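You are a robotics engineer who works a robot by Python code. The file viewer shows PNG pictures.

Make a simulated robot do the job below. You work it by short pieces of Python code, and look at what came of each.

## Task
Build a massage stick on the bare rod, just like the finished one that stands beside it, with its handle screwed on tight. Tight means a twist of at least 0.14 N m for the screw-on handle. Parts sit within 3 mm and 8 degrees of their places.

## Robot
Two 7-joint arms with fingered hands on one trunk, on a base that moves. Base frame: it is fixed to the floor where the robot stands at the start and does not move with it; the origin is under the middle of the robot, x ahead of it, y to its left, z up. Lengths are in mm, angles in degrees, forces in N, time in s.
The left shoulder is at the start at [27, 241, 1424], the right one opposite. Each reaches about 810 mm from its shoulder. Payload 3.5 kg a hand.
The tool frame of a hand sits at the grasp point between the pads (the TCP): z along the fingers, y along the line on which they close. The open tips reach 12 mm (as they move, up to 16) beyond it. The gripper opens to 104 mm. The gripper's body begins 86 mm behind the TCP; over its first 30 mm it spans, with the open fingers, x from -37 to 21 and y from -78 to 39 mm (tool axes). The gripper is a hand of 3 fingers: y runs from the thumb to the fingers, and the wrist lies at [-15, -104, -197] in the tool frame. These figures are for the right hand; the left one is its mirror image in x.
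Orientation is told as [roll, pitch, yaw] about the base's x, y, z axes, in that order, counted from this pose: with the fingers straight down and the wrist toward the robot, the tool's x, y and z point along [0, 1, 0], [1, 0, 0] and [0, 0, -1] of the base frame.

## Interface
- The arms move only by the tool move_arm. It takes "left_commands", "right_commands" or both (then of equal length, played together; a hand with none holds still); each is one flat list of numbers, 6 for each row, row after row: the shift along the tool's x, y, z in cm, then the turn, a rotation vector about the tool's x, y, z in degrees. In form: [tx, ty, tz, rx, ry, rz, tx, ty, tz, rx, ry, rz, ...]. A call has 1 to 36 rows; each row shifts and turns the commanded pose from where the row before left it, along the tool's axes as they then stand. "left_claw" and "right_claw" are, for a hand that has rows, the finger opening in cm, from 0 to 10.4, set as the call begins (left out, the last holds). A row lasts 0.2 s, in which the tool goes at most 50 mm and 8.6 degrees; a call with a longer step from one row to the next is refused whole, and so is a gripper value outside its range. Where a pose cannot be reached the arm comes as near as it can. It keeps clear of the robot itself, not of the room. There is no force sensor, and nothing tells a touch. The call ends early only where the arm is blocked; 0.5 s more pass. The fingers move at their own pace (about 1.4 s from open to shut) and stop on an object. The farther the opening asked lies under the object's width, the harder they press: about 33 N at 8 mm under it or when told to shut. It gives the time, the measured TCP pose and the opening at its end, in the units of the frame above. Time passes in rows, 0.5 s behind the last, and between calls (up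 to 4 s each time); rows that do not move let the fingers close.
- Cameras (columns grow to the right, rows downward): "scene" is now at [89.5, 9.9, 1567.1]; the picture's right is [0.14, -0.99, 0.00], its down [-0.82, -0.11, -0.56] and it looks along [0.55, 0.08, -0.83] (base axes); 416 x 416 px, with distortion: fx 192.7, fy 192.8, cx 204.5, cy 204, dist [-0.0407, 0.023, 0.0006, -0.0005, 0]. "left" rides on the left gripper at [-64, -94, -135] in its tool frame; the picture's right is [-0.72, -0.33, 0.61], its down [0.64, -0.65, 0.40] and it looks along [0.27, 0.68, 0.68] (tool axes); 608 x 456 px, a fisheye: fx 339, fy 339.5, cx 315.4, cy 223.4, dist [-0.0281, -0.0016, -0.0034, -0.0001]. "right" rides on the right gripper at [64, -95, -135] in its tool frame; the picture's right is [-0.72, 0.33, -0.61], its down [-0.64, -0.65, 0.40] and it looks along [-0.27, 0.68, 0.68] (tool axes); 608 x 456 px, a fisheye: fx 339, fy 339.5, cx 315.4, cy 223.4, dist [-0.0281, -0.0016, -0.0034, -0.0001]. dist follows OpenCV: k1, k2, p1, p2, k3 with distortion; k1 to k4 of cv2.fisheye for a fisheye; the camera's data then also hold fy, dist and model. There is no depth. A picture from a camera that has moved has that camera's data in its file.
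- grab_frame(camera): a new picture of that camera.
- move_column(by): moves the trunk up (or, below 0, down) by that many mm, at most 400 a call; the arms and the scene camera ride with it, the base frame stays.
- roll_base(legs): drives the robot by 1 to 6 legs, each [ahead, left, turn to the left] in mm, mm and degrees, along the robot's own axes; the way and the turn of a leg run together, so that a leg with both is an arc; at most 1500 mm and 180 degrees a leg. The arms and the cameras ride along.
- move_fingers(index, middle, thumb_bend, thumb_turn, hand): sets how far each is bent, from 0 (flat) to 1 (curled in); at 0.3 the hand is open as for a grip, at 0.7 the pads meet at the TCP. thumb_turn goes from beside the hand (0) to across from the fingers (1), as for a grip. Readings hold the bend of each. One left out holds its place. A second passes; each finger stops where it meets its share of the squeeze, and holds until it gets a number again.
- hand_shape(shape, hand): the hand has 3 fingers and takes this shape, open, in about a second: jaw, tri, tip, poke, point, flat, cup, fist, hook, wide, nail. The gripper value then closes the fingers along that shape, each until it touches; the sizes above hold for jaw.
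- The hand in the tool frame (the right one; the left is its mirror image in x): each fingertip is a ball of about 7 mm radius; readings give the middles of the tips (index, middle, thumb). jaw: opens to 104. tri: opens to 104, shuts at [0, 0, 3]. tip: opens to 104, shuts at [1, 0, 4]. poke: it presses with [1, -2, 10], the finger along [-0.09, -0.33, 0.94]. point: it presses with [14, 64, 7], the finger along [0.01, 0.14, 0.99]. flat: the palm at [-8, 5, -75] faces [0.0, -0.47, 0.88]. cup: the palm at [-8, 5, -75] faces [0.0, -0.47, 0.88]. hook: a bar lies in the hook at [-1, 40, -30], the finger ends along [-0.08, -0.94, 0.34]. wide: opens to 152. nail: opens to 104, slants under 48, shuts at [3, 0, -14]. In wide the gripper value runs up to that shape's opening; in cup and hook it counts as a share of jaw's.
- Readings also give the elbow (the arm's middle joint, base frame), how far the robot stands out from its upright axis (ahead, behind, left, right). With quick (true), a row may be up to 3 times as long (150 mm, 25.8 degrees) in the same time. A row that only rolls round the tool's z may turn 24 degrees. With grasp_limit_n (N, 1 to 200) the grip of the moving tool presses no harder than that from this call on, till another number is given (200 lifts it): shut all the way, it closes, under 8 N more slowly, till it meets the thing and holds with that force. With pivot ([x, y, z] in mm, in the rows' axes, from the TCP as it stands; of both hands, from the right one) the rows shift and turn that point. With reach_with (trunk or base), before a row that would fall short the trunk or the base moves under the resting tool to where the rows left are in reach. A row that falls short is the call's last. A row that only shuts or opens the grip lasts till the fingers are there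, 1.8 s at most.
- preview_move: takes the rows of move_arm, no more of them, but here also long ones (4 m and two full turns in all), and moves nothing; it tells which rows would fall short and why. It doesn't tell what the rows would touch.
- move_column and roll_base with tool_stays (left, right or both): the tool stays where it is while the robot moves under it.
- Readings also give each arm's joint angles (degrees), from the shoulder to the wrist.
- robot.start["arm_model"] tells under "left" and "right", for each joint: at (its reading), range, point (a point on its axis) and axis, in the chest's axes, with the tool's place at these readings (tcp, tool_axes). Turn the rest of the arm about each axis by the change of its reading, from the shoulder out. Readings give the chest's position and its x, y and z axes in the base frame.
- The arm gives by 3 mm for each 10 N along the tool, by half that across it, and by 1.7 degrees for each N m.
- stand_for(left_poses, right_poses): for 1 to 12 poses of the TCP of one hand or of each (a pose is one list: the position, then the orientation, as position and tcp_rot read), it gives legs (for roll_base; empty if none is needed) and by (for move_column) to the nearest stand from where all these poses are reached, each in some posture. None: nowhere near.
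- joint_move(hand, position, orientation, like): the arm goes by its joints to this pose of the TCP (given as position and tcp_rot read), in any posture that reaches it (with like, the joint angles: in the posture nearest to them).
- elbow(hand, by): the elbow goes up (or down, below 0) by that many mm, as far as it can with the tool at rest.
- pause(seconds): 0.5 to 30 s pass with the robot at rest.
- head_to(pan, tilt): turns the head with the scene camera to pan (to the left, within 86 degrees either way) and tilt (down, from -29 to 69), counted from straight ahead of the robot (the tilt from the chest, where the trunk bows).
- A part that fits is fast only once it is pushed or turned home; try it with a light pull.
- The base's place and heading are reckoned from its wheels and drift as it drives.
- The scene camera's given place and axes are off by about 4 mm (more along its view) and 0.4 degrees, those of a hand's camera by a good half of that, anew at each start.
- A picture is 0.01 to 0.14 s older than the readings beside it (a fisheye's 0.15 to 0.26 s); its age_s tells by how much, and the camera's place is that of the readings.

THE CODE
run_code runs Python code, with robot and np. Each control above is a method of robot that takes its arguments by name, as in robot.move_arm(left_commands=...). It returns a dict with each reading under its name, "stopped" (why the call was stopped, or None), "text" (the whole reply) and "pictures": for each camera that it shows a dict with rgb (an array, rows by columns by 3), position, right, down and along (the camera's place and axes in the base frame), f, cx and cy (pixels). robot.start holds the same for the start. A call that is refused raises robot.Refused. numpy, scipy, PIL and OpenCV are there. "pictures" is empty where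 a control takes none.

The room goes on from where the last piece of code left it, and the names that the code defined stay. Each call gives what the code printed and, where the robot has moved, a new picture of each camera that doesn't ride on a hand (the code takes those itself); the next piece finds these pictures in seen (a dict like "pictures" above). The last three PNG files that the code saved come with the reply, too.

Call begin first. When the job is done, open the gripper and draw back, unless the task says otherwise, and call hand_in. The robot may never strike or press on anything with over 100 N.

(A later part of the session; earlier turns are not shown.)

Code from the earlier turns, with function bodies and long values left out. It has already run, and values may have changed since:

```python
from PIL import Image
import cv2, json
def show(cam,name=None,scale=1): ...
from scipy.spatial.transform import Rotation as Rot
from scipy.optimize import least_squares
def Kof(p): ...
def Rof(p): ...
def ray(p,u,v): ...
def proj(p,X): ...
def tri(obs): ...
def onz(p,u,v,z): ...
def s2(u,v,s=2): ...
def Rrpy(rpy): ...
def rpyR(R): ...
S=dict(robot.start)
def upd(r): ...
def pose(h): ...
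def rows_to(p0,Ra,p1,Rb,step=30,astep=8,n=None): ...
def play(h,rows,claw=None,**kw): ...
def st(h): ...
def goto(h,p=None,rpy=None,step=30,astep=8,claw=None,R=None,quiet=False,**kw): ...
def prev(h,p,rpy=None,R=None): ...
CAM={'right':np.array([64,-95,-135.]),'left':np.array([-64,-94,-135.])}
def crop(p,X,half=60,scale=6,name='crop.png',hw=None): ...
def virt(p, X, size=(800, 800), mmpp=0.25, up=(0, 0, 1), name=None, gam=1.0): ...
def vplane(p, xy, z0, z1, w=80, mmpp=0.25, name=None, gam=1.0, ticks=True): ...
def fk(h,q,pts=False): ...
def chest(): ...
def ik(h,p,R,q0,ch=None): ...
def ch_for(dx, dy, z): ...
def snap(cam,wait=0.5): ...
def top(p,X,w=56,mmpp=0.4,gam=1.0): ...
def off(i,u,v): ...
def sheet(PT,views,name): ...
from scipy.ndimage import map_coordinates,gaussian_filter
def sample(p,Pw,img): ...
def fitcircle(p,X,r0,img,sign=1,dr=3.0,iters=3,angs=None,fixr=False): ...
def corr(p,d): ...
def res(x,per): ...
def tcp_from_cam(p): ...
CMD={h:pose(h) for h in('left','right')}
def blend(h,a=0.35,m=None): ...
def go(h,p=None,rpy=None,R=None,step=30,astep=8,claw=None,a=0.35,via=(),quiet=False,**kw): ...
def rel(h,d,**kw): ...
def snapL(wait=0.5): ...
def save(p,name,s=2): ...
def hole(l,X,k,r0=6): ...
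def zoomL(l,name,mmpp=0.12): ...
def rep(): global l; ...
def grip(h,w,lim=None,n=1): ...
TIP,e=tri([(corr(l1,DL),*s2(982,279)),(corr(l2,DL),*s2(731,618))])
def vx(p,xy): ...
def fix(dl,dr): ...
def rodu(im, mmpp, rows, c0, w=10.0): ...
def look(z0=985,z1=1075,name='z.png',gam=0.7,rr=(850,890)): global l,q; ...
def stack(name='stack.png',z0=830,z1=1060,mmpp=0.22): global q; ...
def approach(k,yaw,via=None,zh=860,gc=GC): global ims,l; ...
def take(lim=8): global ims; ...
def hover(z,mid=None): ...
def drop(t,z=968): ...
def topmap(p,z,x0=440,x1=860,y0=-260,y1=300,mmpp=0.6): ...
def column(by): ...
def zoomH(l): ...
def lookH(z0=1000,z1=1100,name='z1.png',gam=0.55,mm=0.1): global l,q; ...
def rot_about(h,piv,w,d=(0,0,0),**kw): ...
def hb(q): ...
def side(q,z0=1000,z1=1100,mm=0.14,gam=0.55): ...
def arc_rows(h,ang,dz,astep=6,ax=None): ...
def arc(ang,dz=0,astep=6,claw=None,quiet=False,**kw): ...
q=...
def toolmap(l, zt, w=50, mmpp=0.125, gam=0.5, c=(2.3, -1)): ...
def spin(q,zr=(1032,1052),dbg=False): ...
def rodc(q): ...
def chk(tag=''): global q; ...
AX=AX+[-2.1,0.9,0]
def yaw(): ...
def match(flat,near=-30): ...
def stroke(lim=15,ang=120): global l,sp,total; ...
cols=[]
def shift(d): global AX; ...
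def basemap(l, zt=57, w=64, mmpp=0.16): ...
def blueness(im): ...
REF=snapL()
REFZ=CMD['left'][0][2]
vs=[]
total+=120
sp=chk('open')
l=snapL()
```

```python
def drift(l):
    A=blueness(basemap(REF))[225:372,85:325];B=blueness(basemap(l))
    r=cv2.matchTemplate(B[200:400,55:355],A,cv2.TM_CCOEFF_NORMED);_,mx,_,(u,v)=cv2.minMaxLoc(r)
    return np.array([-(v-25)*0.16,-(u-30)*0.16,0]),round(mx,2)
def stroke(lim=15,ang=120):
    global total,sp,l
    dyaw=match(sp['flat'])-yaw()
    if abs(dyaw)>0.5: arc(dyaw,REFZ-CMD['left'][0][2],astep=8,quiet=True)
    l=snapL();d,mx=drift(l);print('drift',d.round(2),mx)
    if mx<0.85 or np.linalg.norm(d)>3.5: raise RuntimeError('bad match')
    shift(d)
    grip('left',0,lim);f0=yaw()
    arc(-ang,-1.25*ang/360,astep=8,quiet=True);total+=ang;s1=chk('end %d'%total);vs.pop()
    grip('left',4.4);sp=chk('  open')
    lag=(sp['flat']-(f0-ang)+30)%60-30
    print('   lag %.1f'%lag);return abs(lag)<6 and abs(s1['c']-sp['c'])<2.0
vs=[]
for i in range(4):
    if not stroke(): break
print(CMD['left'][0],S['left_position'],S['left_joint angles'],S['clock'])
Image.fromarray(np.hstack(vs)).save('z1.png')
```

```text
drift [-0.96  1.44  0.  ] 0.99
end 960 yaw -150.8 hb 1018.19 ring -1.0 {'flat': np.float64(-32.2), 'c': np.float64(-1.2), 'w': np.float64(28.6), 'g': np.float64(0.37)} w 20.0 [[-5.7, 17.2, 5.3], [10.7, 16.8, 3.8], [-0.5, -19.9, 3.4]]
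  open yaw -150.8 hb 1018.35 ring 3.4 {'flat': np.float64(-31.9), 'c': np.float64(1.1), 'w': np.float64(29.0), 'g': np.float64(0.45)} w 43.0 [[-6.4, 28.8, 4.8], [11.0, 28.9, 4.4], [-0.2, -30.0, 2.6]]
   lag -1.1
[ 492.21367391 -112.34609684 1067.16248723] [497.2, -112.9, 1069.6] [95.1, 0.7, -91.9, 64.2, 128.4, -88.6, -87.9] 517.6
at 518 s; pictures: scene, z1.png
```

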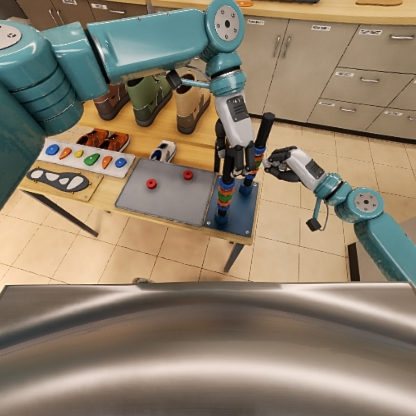

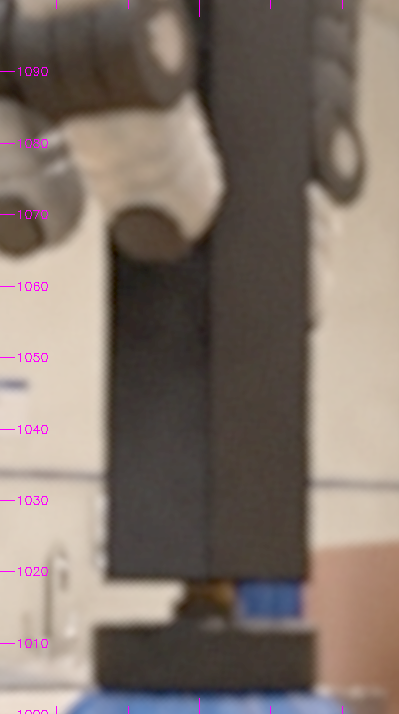

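```python
PIV=np.array([2.3,-1.0,3.5])
def arc(ang,dz=0,astep=8,claw=None,quiet=True,**kw):
    p,R=CMD['left'];n=max(1,int(np.ceil(abs(ang)/astep)));up=R.T@[0,0,1.]
    rows=[list(up*dz/n/10)+list(up*ang/n) for i in range(n)]
    r=play('left',rows,claw,pivot=[float(x) for x in PIV],**kw)
    Q=Rot.from_euler('z',ang,degrees=True).as_matrix();c=p+R@PIV;CMD['left']=(c+Q@(p-c)+[0,0,dz],Q@R)
    if r.get('stopped') or 'short' in r['text']: print(r['text'][:500]);raise RuntimeError('arc ended early')
    if not quiet: print('arc',rpyR(Q@R).round(1),'read',S['left_position'],S['left_tcp_rot'],'w',S['left_width'])
    return r
def stroke(lim=15,ang=120):
    global total,sp,l
    dyaw=match(sp['flat'])-yaw()
    if abs(dyaw)>0.5: arc(dyaw,REFZ-CMD['left'][0][2])
    l=snapL();d,mx=drift(l);print('drift',d.round(2),mx,S['left_position'])
    if mx<0.85 or np.linalg.norm(d)>3.5: raise RuntimeError('bad match')
    if np.linalg.norm(d)>0.6: shift(0.7*d)
    grip('left',0,lim);f0=yaw();s0=chk('  start');vs.pop()
    arc(-ang,-1.25*ang/360);total+=ang;s1=chk('end %d'%total);vs.pop();print('   ',S['left_position'])
    grip('left',4.4);sp=chk('  open')
    lag=(sp['flat']-(f0-ang)+30)%60-30
    print('   lag %.1f'%lag);return abs(lag)<6 and abs(s1['c']-sp['c'])<3.0
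vs=[]
for i in range(4):
    if not stroke(): break
print(CMD['left'][0],S['left_position'],S['left_joint angles'],S['clock'])
Image.fromarray(np.hstack(vs)).save('z1.png')
```

```text
drift [-0.32  0.48  0.  ] 0.98 [500.3, -117.6, 1070.6]
  start yaw -31.9 hb 1018.35 ring 3.0 {'flat': np.float64(-35.7), 'c': np.float64(0.3), 'w': np.float64(29.0), 'g': np.float64(0.51)} w 19.3 [[-6.0, 16.1, 3.4], [12.5, 15.1, 4.6], [-0.4, -21.9, 3.0]]
end 1080 yaw -151.9 hb 1017.76 ring 3.1 {'flat': np.float64(-37.3), 'c': np.float64(-0.15), 'w': np.float64(28.5), 'g': np.float64(0.34)} w 18.8 [[-4.3, 14.7, 4.1], [11.0, 14.8, 4.0], [0.7, -22.5, 2.2]]
    [498.5, -113.3, 1070.6]
  open yaw -151.9 hb 1017.97 ring 3.5 {'flat': np.float64(-33.4), 'c': np.float64(0.85), 'w': np.float64(29.1), 'g': np.float64(0.55)} w 43.1 [[-6.3, 28.5, 4.5], [11.0, 28.6, 4.7], [-0.2, -30.4, 2.6]]
   lag -1.5
drift [-0.48 -0.32  0.  ] 0.93 [499.3, -117.5, 1068.9]
  start yaw -33.4 hb 1018.03 ring 3.95 {'flat': np.float64(-38.7), 'c': np.float64(1.65), 'w': np.float64(29.1), 'g': np.float64(0.44)} w 19.8 [[-5.7, 18.1, 2.5], [10.8, 16.9, 4.1], [-0.1, -19.3, 3.5]]
end 1200 yaw -153.4 hb 1017.44 ring -1.15 {'flat': np.float64(-36.1), 'c': np.float64(-2.2), 'w': np.float64(28.8), 'g': np.float64(0.5)} w 18.6 [[-6.7, 18.7, 3.5], [10.8, 16.9, 4.2], [-0.1, -19.3, 3.5]]
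    [498.0, -113.5, 1069.8]
  open yaw -153.4 hb 1017.52 ring 3.55 {'flat': np.float64(-35.2), 'c': np.float64(0.45), 'w': np.float64(28.9), 'g': np.float64(0.53)} w 45.4 [[-6.2, 29.6, 4.3], [11.2, 29.6, 3.4], [0.1, -29.8, 2.8]]
   lag -1.8
drift [-1.12  0.64  0.  ] 0.91 [500.1, -118.8, 1070.8]
  start yaw -35.2 hb 1017.57 ring 2.95 {'flat': np.float64(-41.3), 'c': np.float64(-0.7), 'w': np.float64(29.4), 'g': np.float64(0.24)} w 21.7 [[-5.7, 17.3, 3.6], [10.4, 15.5, 3.4], [0.1, -21.4, 3.4]]
end 1320 yaw -155.2 hb 1017.1 ring -1.85 {'flat': np.float64(-38.2), 'c': np.float64(-3.0), 'w': np.float64(29.0), 'g': np.float64(0.54)} w 21.1 [[-6.8, 16.4, 4.1], [10.8, 15.1, 3.8], [0.0, -20.0, 3.0]]
    [496.8, -113.1, 1069.7]
  open yaw -155.2 hb 1017.1 ring 3.5 {'flat': np.float64(-36.9), 'c': np.float64(0.35), 'w': np.float64(29.1), 'g': np.float64(0.63)} w 43.5 [[-5.6, 28.8, 4.7], [11.1, 28.9, 4.4], [0.1, -29.6, 3.4]]
   lag -1.7
[ 491.54490235 -111.7509776  1067.16248723] [496.8, -112.9, 1069.7] [94.5, -1.4, -92.1, 61.3, 128.1, -91.7, -92.2] 554.1
at 554 s; pictures: scene, z1.png
```

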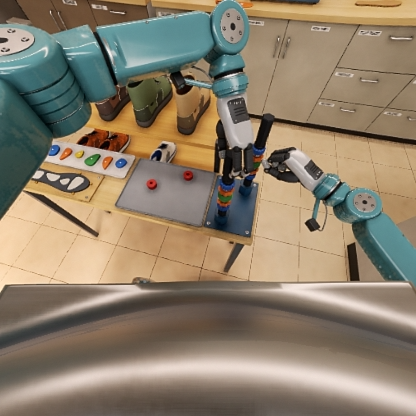

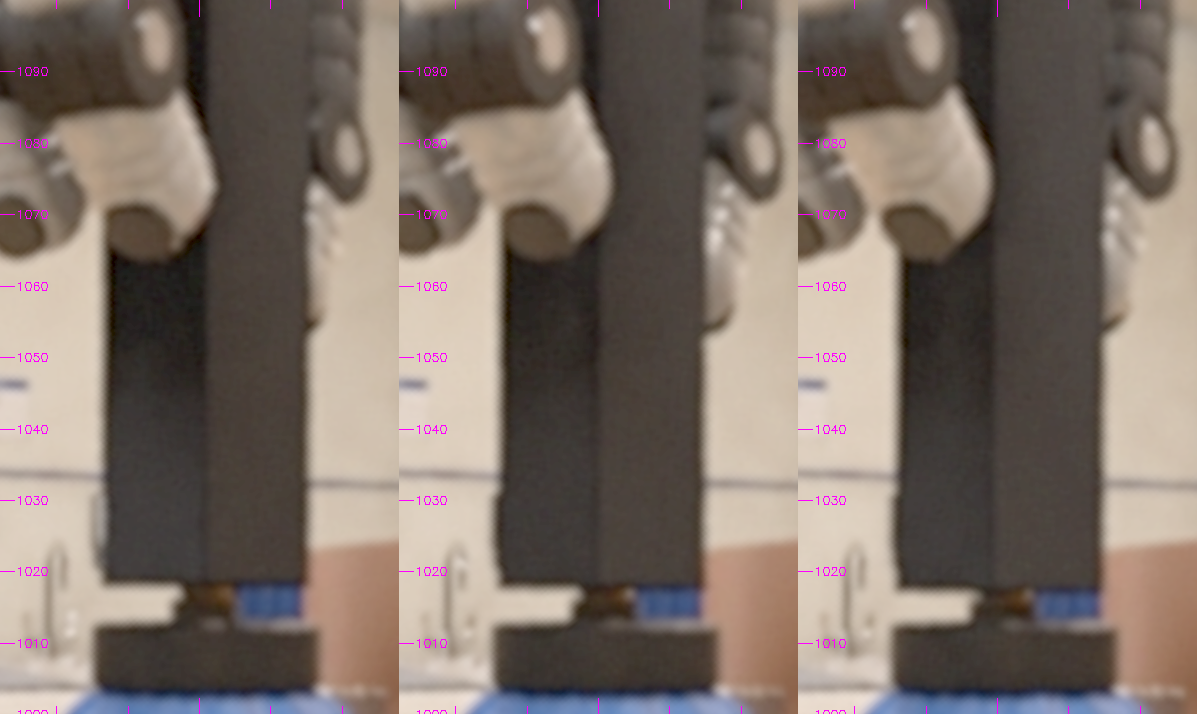

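```python
VX=vx(q,TIP)
def stroke(lim=15,ang=120):
    global total,sp,l
    dyaw=match(sp['flat']-1.5,-35)-yaw()
    if abs(dyaw)>0.5: arc(dyaw,REFZ-CMD['left'][0][2])
    c0=sp['c'];grip('left',0,lim);f0=yaw();s0=chk('  start');vs.pop();print('   ',S['left_position'])
    arc(-ang,-1.25*ang/360);total+=ang;s1=chk('end %d'%total);vs.pop();print('   ',S['left_position'])
    grip('left',4.4);sp=chk('  open')
    lag=(sp['flat']-(f0-ang)+30)%60-30;e=((s0['c']-c0)+(s1['c']-sp['c']))/2
    print('   lag %.1f side %.1f'%(lag,e))
    if abs(e)>0.6: shift(-0.6*e*VX)
    return abs(lag)<7 and abs(s1['c']-sp['c'])<3.0
shift(np.array([1.1,-1.3,0]));vs=[]
for i in range(3):
    if not stroke(): break
print(CMD['left'][0],S['left_position'],S['left_joint angles'],S['clock'])
Image.fromarray(np.hstack(vs)).save('z1.png')
```

```text
start yaw -38.4 hb 1017.1 ring 3.65 {'flat': np.float64(-42.2), 'c': np.float64(0.65), 'w': np.float64(29.5), 'g': np.float64(0.23)} w 21.5 [[-7.1, 16.7, 4.2], [11.2, 17.3, 3.4], [0.1, -21.3, 3.6]]
    [499.4, -118.8, 1070.4]
end 1440 yaw -158.4 hb 1016.66 ring -0.15 {'flat': np.float64(-31.7), 'c': np.float64(-0.35), 'w': np.float64(28.7), 'g': np.float64(0.37)} w 21.4 [[-6.6, 16.8, 4.9], [10.4, 15.9, 3.8], [-3.2, -19.9, 3.4]]
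    [498.1, -115.1, 1070.4]
  open yaw -158.4 hb 1016.76 ring 3.45 {'flat': np.float64(-32.6), 'c': np.float64(1.0), 'w': np.float64(29.0), 'g': np.float64(0.71)} w 43.7 [[-5.8, 29.2, 3.7], [11.2, 28.4, 4.0], [0.2, -30.4, 3.0]]
   lag 5.8 side -0.5
  start yaw -34.1 hb 1016.79 ring 4.0 {'flat': np.float64(-35.0), 'c': np.float64(2.4), 'w': np.float64(29.0), 'g': np.float64(0.77)} w 21.3 [[-5.9, 18.5, 3.8], [10.8, 17.1, 3.3], [0.0, -19.8, 2.6]]
    [498.6, -118.2, 1069.8]
end 1560 yaw -154.1 hb 1017.71 ring 6.65 {'flat': np.float64(-41.6), 'c': np.float64(8.15), 'w': np.float64(30.3), 'g': np.float64(0.47)} w 11.6 [[-5.7, 6.5, 2.6], [10.5, 15.9, 4.3], [-9.3, -4.2, 0.1]]
    [494.8, -113.5, 1068.8]
  open yaw -154.1 hb 1018.3 ring 3.4 {'flat': np.float64(-43.0), 'c': np.float64(-0.1), 'w': np.float64(30.2), 'g': np.float64(0.24)} w 44.6 [[-5.6, 29.1, 4.5], [10.6, 29.2, 3.9], [0.0, -30.4, 3.1]]
   lag -8.9 side 4.8
[ 490.20241623 -111.48683803 1067.16248723] [495.3, -114.0, 1070.2] [95.4, -0.6, -92.2, 62.9, 128.8, -90.9, -90.7] 577.9
at 578 s; pictures: scene, z1.png
```

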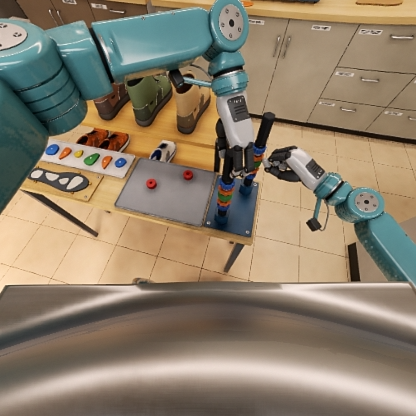

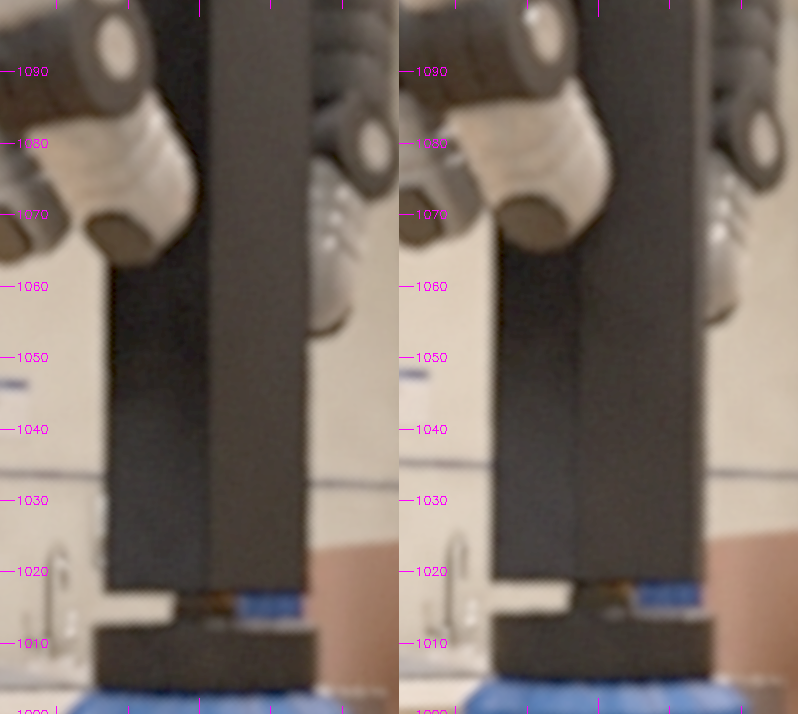

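```python
r=upd(robot.pause(seconds=0.5));print(r['text'])
q=snap('right',0);print(q['position'],q['along']);l=snapL(0)
save(q,'right.png');save(l,'left.png')
vplane(q,TIP[:2]+[2,-2],995,1035,w=56,mmpp=0.06,gam=0.5,name='z1.png')
```

```text
clock: 578.4
left_position: [495.4, -114.0, 1070.2]
left_tcp_rot: [-1.9, -0.4, -154.4]
left_width: 44.6
left_shape: jaw
left_bend: [0.53, 0.53, 0.53, 1.0]
left_fingertips: [[-5.6, 29.1, 4.5], [10.6, 29.2, 3.9], [0.0, -30.4, 3.1]]
left_joint angles: [95.4, -0.5, -92.2, 62.8, 128.8, -90.9, -90.7]
left_elbow: [450.0, 149.9, 1273.4]
right_position: [545.7, -217.1, 1013.1]
right_tcp_rot: [0.4, -54.4, 44.5]
right_width: 0.0
right_shape: fist
right_bend: [1.0, 1.0, 0.85, 0.85]
right_fingertips: [[5.7, -5.4, -57.9], [-9.6, -6.6, -58.0], [18.9, 17.7, -20.0]]
right_joint angles: [-4.5, 37.8, -9.2, 118.0, 108.4, -22.1, -71.1]
right_elbow: [137.5, -482.9, 1028.8]
trunk travel left (down, up): [-368.0, 386.0]
robot x, y, heading: [101.3, -61.2, 0.1]
stands out: [561.0, 240.0, 294.0, 496.0]
chest position: [128.7, -60.1, 1271.9]
chest axes: [[0.9967, 0.0, -0.0807], [0.0, 1.0, 0.0], [0.0807, 0.0, 0.9967]]
head pan, tilt: [-0.1, 61.9]
[ 383.4 -289.  1016.8] [0.8627 0.4803 0.1583]
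at 578 s; pictures: scene, right.png, left.png, z1.png
```

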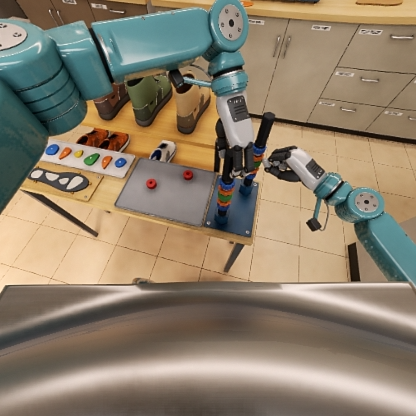

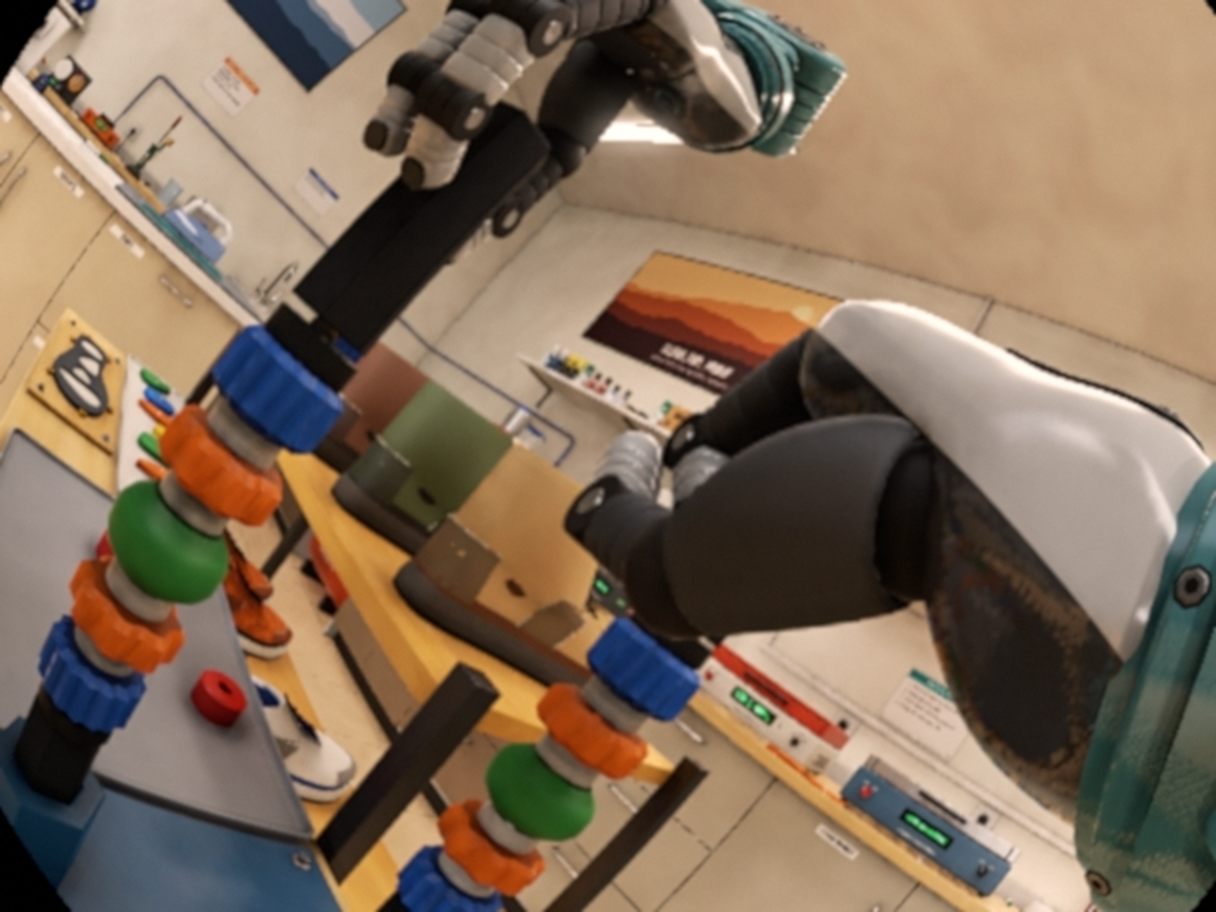

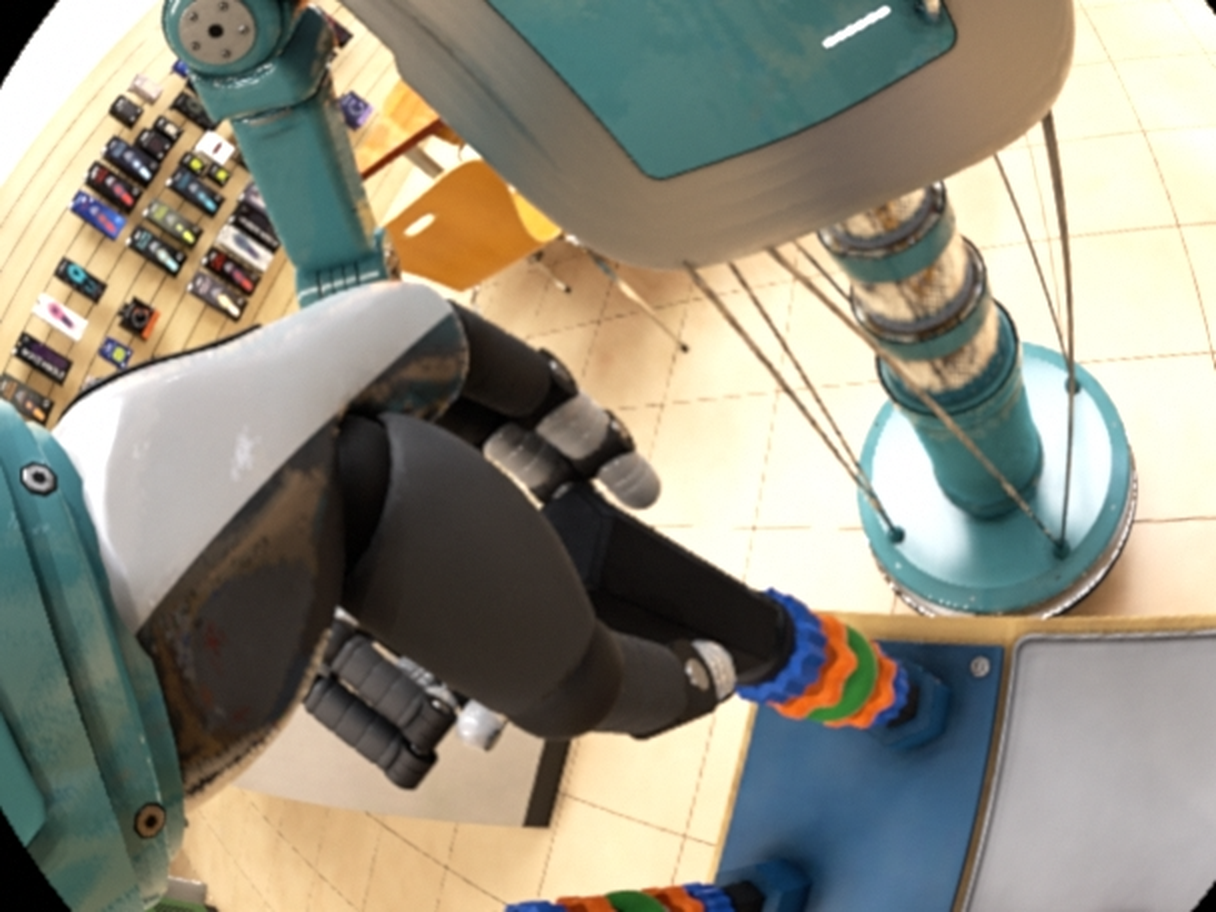

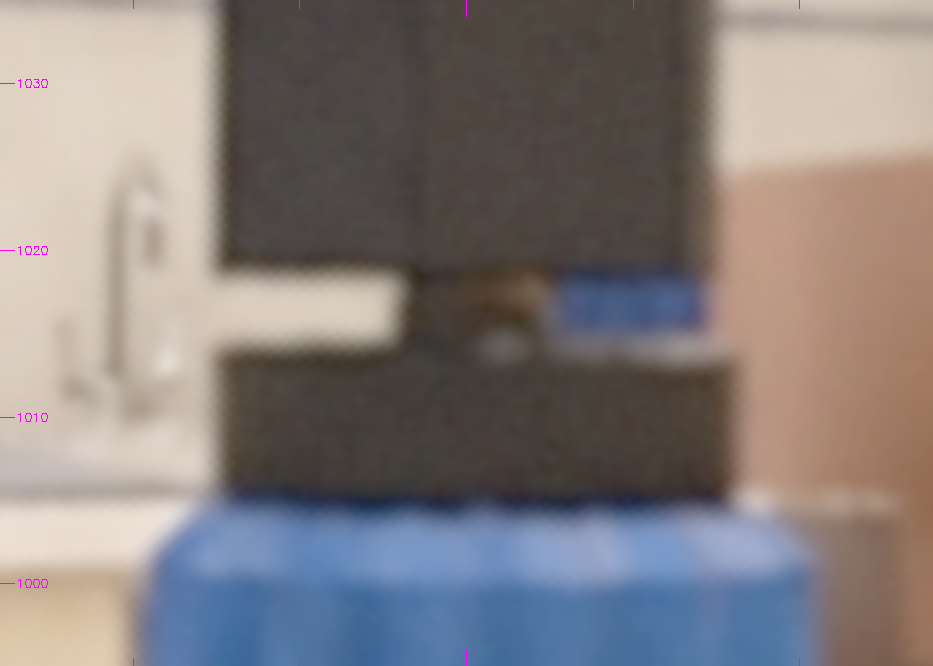

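```python
qmine=q
MOD=np.array([614,-218.])
R=Rrpy([0,-54,28]);cam=np.array([452,-344,1016.]);pr_=cam-R@CAM['right'];print(pr_)
CMD['right']=pose('right')
go('right',pr_,[0,-54,28],via=[([530,-310,1013],[0,-54,35])],step=15)
qm=snap('right')
a=vplane(qmine,TIP[:2]+[2,-2],990,1035,w=50,mmpp=0.07,gam=0.5);b=vplane(qm,MOD,990,1035,w=50,mmpp=0.07,gam=0.5)
Image.fromarray(np.hstack([a,b])).save('z1.png');save(qm,'right.png');print(qm['position'])
```

```text
[ 627.78276656 -323.01912834 1013.50560541]
right cmd [ 627.8 -323.  1013.5] err [ 0.7 -0.1 -0. ] rot [-0.5, -53.8, 28.7] w 0.0 q [2, 39, -5, 106, 108, -16, -68] t 581.7
[ 451.8 -345.5 1017.7]
at 582 s; pictures: scene, z1.png, right.png
```

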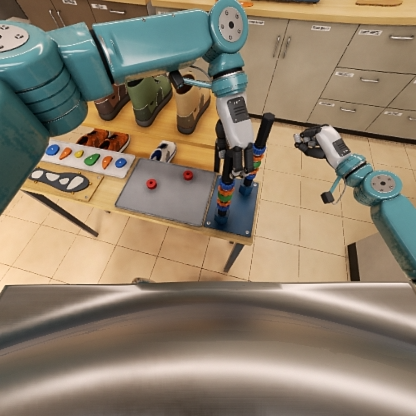

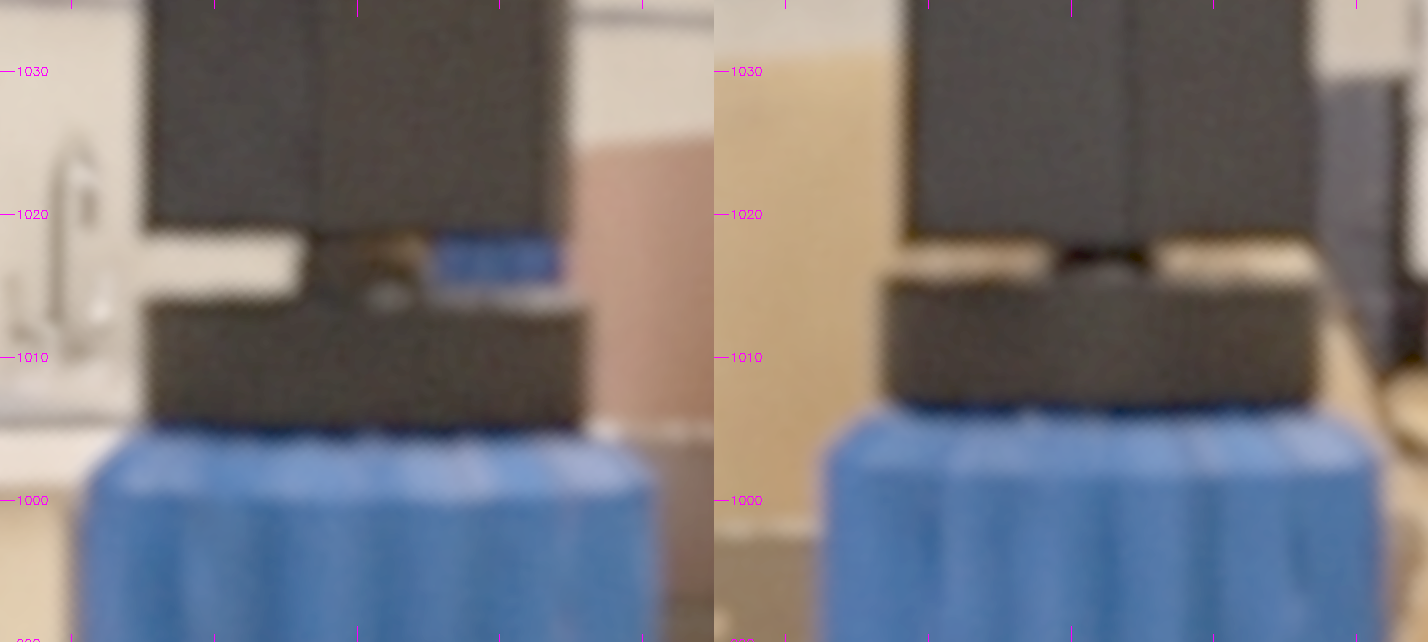

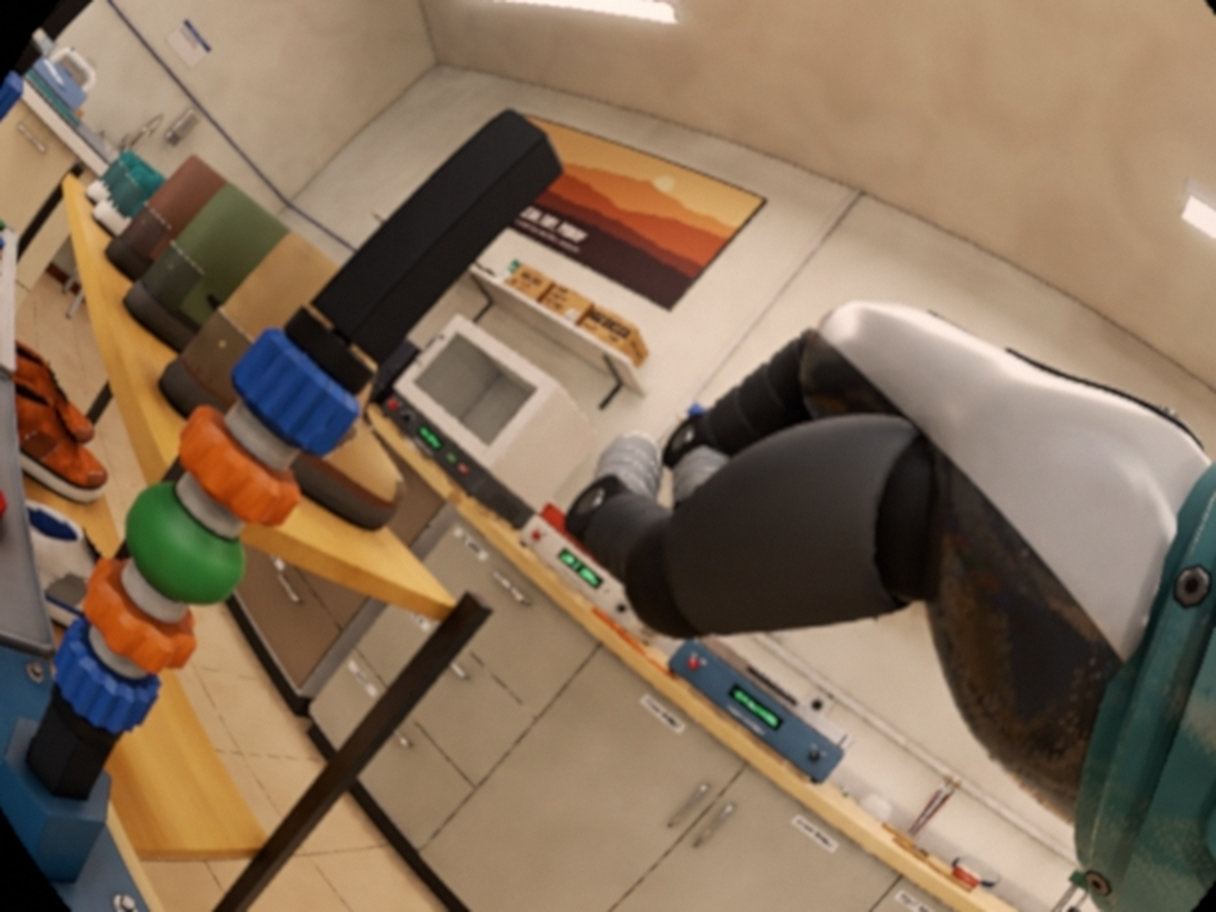

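```python
a=vplane(qmine,TIP[:2]+[2,-2],810,1115,w=70,mmpp=0.2,gam=0.6);b=vplane(qm,MOD+[2,-1],810,1115,w=70,mmpp=0.2,gam=0.6)
Image.fromarray(np.hstack([a,b])).save('z1.png')
R=Rrpy([0,-54,45]);cam=np.array([383,-287,1016.])
go('right',cam-R@CAM['right'],[0,-54,45],via=[([530,-310,1013],[0,-54,35])],step=15)
shift(2.9*VX);vs=[];sp=chk('open')
arc(match(sp['flat']-1.5,-45)-yaw(),REFZ-CMD['left'][0][2],quiet=False)
l=snapL();Image.fromarray(np.hstack([toolmap(l,-33),toolmap(l,52.5),toolmap(REF,-35),toolmap(REF,50.5)])).save('z.png');print(tcp_from_cam(l['raw'])[0])
```

```text
right cmd [ 545.  -215.5 1013.5] err [ 0.4  0.  -0.6] rot [-0.1, -53.7, 45.4] w 0.0 q [-4, 38, -10, 118, 107, -22, -70] t 585.4
open yaw -154.1 hb 1017.44 ring 2.9 {'flat': np.float64(-42.7), 'c': np.float64(-1.2), 'w': np.float64(30.2), 'g': np.float64(0.2)} w 44.6 [[-5.6, 29.1, 4.5], [10.6, 29.2, 3.9], [0.0, -30.4, 3.1]]
arc [ -1.5   0.4 -44.2] read [500.1, -119.2, 1070.0] [-1.8, 0.6, -44.6] w 44.6
[ 499.7996626  -117.71801669 1070.08217449]
at 590 s; pictures: scene, z1.png, z.png
```

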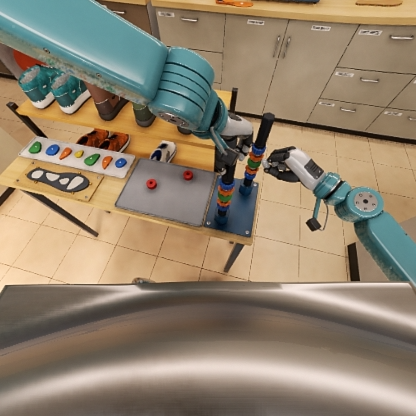

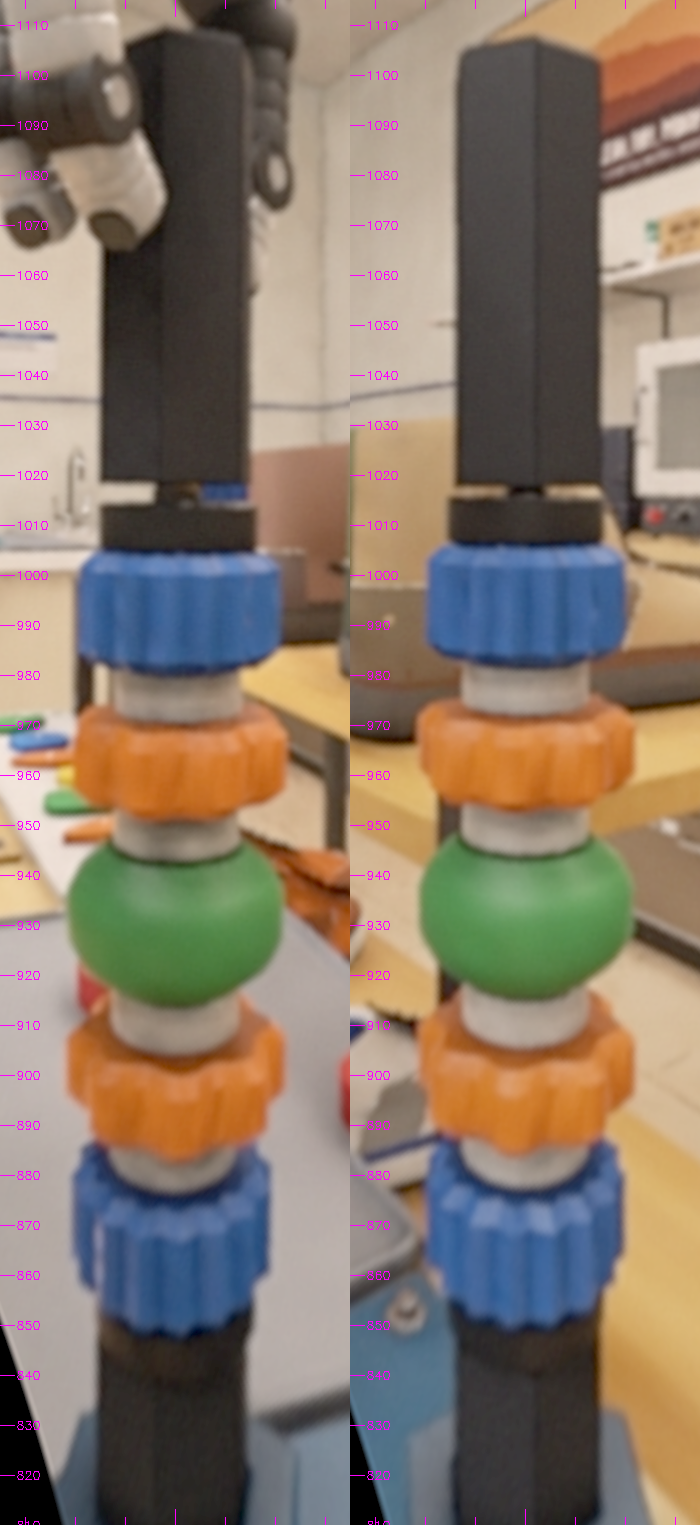

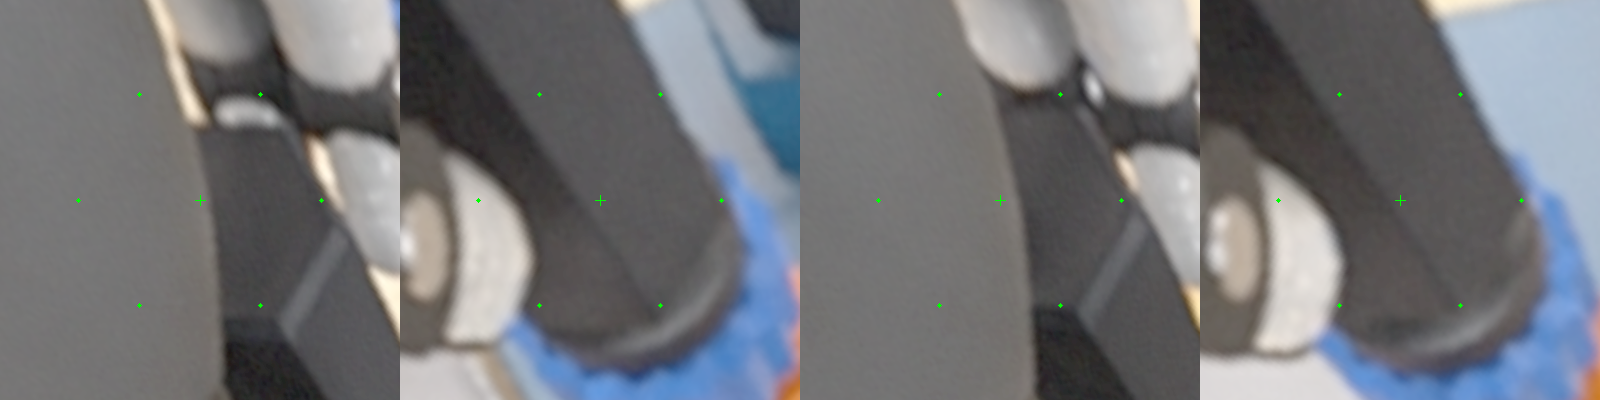

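```python
def rays_cam(p,uv):
    n=cv2.fisheye.undistortPoints(np.array(uv,float).reshape(-1,1,2),Kof(p),np.array(p['dist'],float))[:,0];d=np.c_[n,np.ones(len(n))];return d/np.linalg.norm(d,axis=1)[:,None]
HM=np.full((456,608),255,np.uint8)
cv2.fillPoly(HM,[np.array([[0,170],[150,130],[225,125],[290,160],[350,235],[440,290],[490,330],[480,385],[380,385],[270,385],[170,350],[110,456],[0,456]])],0)
HM[:12]=0;HM[-12:]=0;HM[:,:12]=0;HM[:,-12:]=0
def relrot(a,b,dbg=None):
    # turn of the hand between two left pictures, from the far background (base axes, degrees)
    ga,gb=[cv2.equalizeHist(cv2.cvtColor(x['rgb'],cv2.COLOR_RGB2GRAY)) for x in(a,b)]
    ga,gb=[cv2.cvtColor(x['rgb'],cv2.COLOR_RGB2GRAY) for x in(a,b)]
    f=cv2.goodFeaturesToTrack(ga,500,0.01,6,mask=HM)
    g,stt,err=cv2.calcOpticalFlowPyrLK(ga,gb,f,None,winSize=(15,15),maxLevel=3);f2,st2,_=cv2.calcOpticalFlowPyrLK(gb,ga,g,None,winSize=(15,15),maxLevel=3)
    ok=(stt[:,0]==1)&(np.linalg.norm((f2-f)[:,0],axis=1)<0.25);f,g=f[ok,0],g[ok,0]
    Ra=Rof(a);da=rays_cam(a,f)@Ra.T;db=rays_cam(b,g)@Ra.T;o=a['position']
    # keep only rays that miss the table, the rack and the sticks
    keep=np.ones(len(da),bool)
    for z in(760,900,1000,1100):
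        P_=o+da*((z-o[2])/np.minimum(da[:,2],-1e-3))[:,None];keep&=~((P_[:,0]>330)&(P_[:,0]<1150)&(P_[:,1]>-520)&(P_[:,1]<900))
    da,db,f=da[keep],db[keep],f[keep];dist=np.minimum(-o[2]/np.minimum(da[:,2],-1e-3),1900);X=o+da*dist[:,None]
    t,Rt=tcp_from_cam(a['raw']);c=t+Rt@PIV
    def fn(w):
        Q=Rot.from_rotvec(np.radians(w)).as_matrix();o2=c+Q@(o-c);v=X-o2;v/=np.linalg.norm(v,axis=1)[:,None];return (v-db@Q.T).ravel()*339
    s_=least_squares(fn,[0,0,0.],loss='soft_l1',f_scale=0.15)
    return s_.x.round(3),len(f),round(float(np.median(abs(s_.fun))),3)
shift(CMD['left'][1]@[0,-1.2,0])
Y0=yaw();arc(5);arc(-5)
BASE=[snapL(1.0)];cum=0
for i in range(7):
    arc(-3);BASE.append(snapL(1.0));w,n,e=relrot(BASE[-2],BASE[-1]);cum+=w[2];print(i,w,n,e,'cum',round(cum,2),S['left_tcp_rot'])
l2_=snapL(1.0);print('rest',relrot(BASE[-1],l2_));save(l2_,'left.png')
```

```text
0 [-0.118  0.086 -2.938] 23 0.196 cum -2.94 [-1.8, 0.5, -47.6]
1 [ 0.011 -0.022 -3.054] 39 0.128 cum -5.99 [-1.9, 0.6, -50.6]
2 [-0.042  0.062 -3.037] 55 0.074 cum -9.03 [-1.8, 0.6, -53.6]
3 [-0.028 -0.048 -3.056] 57 0.101 cum -12.08 [-1.9, 0.6, -56.6]
4 [ 1.000e-03  1.500e-02 -3.015e+00] 65 0.068 cum -15.1 [-1.7, 0.5, -59.6]
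5 [-0.041  0.085 -3.033] 54 0.172 cum -18.13 [-1.8, 0.7, -62.6]
6 [ 0.014 -0.063 -3.034] 61 0.138 cum -21.17 [-1.9, 0.7, -65.6]
rest (array([ 0.002, -0.002, -0.005]), 75, 0.021)
at 604 s; pictures: scene, left.png
```

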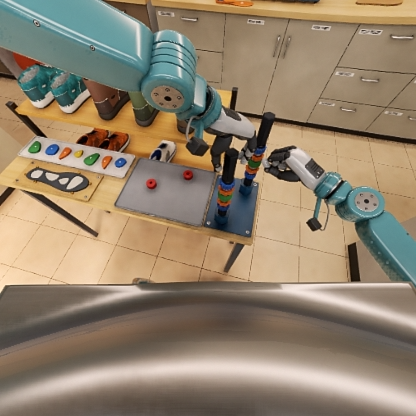

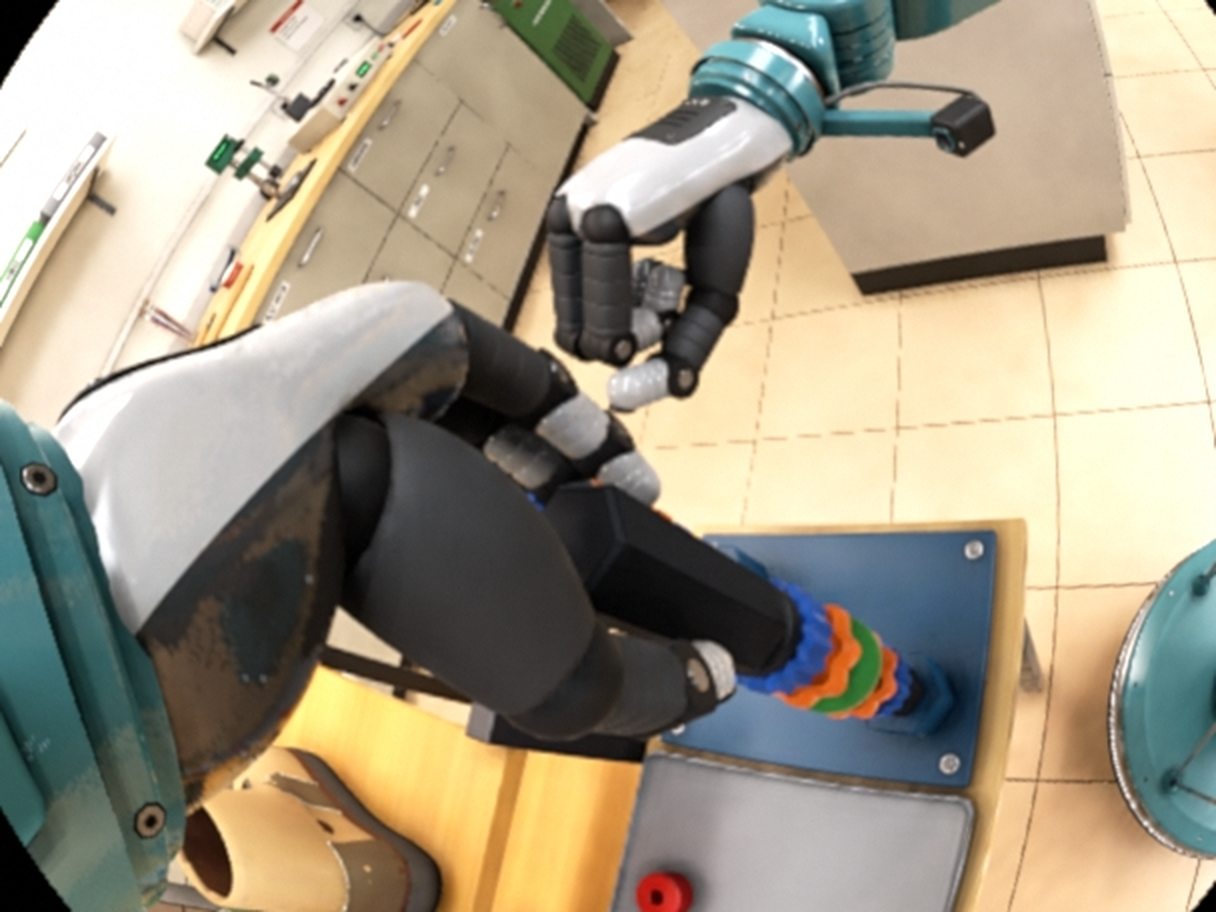

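```python
arc(26);arc(-5);l0=snapL(1.0);print('repeat',relrot(BASE[0],l0))
vs=[];grip('left',0,25);l=snapL(1.0);print('closed',relrot(BASE[0],l));s0=chk('closed');LD=[l]
def tstep(i):
    global l
    arc(-3);l=snapL(1.0);LD.append(l);w,n,e=relrot(BASE[i],l);print(i,'lag',w,n,e,'torque~%.2f'%(w[2]/1.7));s_=chk('   ');return w[2],s_
for i in range(1,4):
    lag,s1=tstep(i)
    if lag>0.5 or abs(s1['c']-s0['c'])>3: break
Image.fromarray(np.hstack(vs)).save('z1.png');Image.fromarray(np.hstack([toolmap(x,3.5,w=70,mmpp=0.18) for x in LD])).save('z.png')
```

```text
repeat (array([ 0.052,  0.079, -0.045]), 46, 0.12)
closed (array([0.04 , 0.015, 0.052]), 38, 0.137)
closed yaw -44.2 hb 1017.42 ring 3.2 {'flat': np.float64(-48.9), 'c': np.float64(-0.45), 'w': np.float64(30.5), 'g': np.float64(0.29)} w 20.3 [[-5.5, 17.6, 3.7], [11.3, 15.6, 4.0], [0.3, -19.1, 1.8]]
1 lag [-0.03  -0.048  0.138] 60 0.046 torque~0.08
    yaw -47.2 hb 1017.46 ring 3.1 {'flat': np.float64(-50.5), 'c': np.float64(-0.7), 'w': np.float64(30.8), 'g': np.float64(0.23)} w 20.2 [[-5.5, 17.6, 3.7], [10.8, 15.3, 4.1], [-1.4, -19.0, 3.3]]
2 lag [-0.136 -0.064  0.687] 55 0.095 torque~0.40
    yaw -50.2 hb 1017.43 ring 2.7 {'flat': np.float64(-51.0), 'c': np.float64(-1.35), 'w': np.float64(30.9), 'g': np.float64(0.22)} w 20.4 [[-7.2, 16.9, 4.2], [11.0, 16.2, 2.9], [-2.1, -18.8, 3.3]]
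at 615 s; pictures: scene, z1.png, z.png
```

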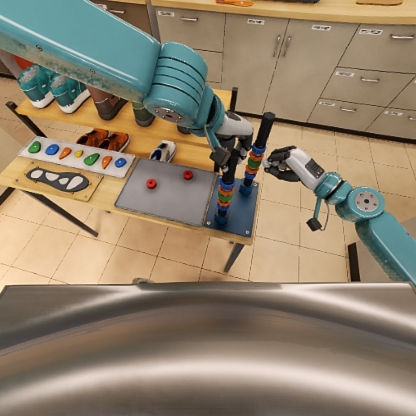

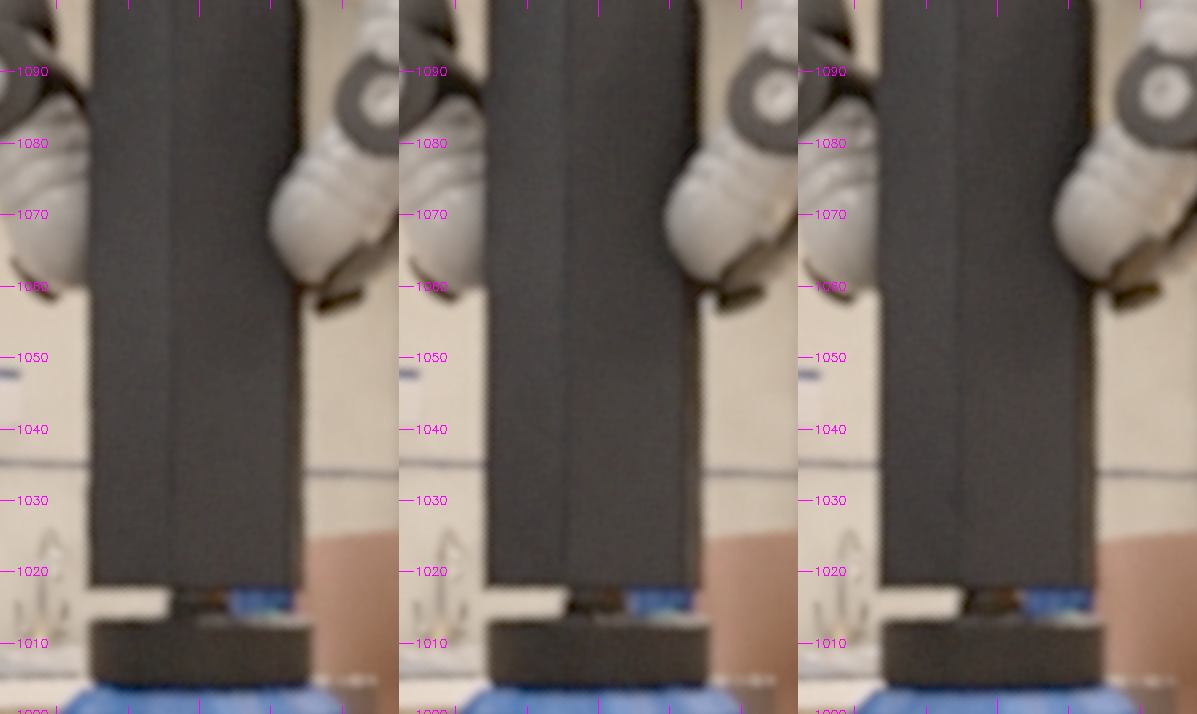

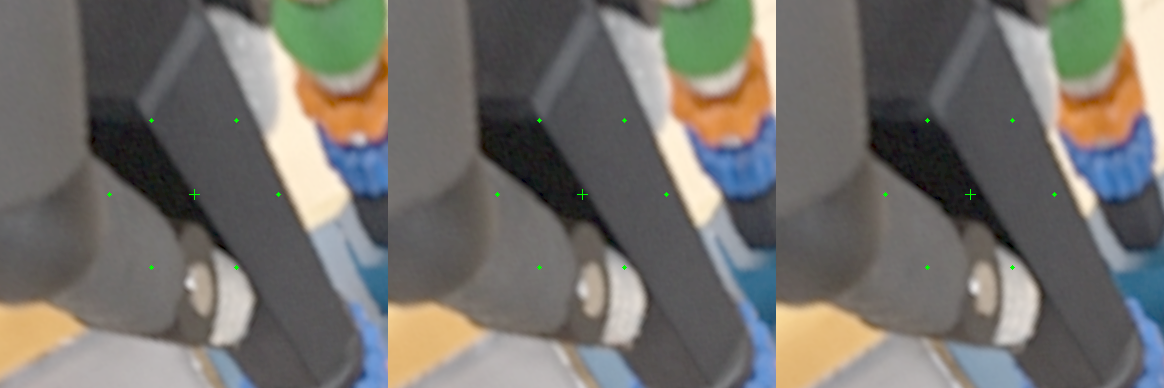

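```python
a_=snapL(1.0)
print('before',S['left_position'],S['left_tcp_rot'],S['left_width'])
chk('held')
grip('left',4.6,n=3)
b_=snapL(1.0)
print('after',S['left_position'],S['left_tcp_rot'],S['left_width'])
print('spring',relrot(a_,b_))
chk('open')
save(q,'r_open.png')
save(b_,'l_open.png')
```

```text
before [498.3, -115.8, 1069.0] [-1.9, 0.5, -49.8] 20.4
held yaw -50.2 hb 1017.42 ring 2.7 {'flat': np.float64(-51.3), 'c': np.float64(-1.35), 'w': np.float64(30.9), 'g': np.float64(0.23)} w 20.4 [[-7.2, 16.9, 4.2], [11.0, 16.2, 2.9], [-0.1, -18.7, 3.8]]
after [498.8, -117.9, 1069.3] [-2.1, 0.8, -50.7] 45.2
spring (array([-0.005,  0.488, -0.823]), 53, 0.133)
open yaw -50.2 hb 1017.35 ring 3.05 {'flat': np.float64(-49.6), 'c': np.float64(-0.75), 'w': np.float64(30.7), 'g': np.float64(0.33)} w 45.2 [[-6.2, 30.1, 4.2], [10.8, 29.6, 4.0], [-1.0, -31.2, 2.6]]
at 620 s; pictures: scene, r_open.png, l_open.png
```

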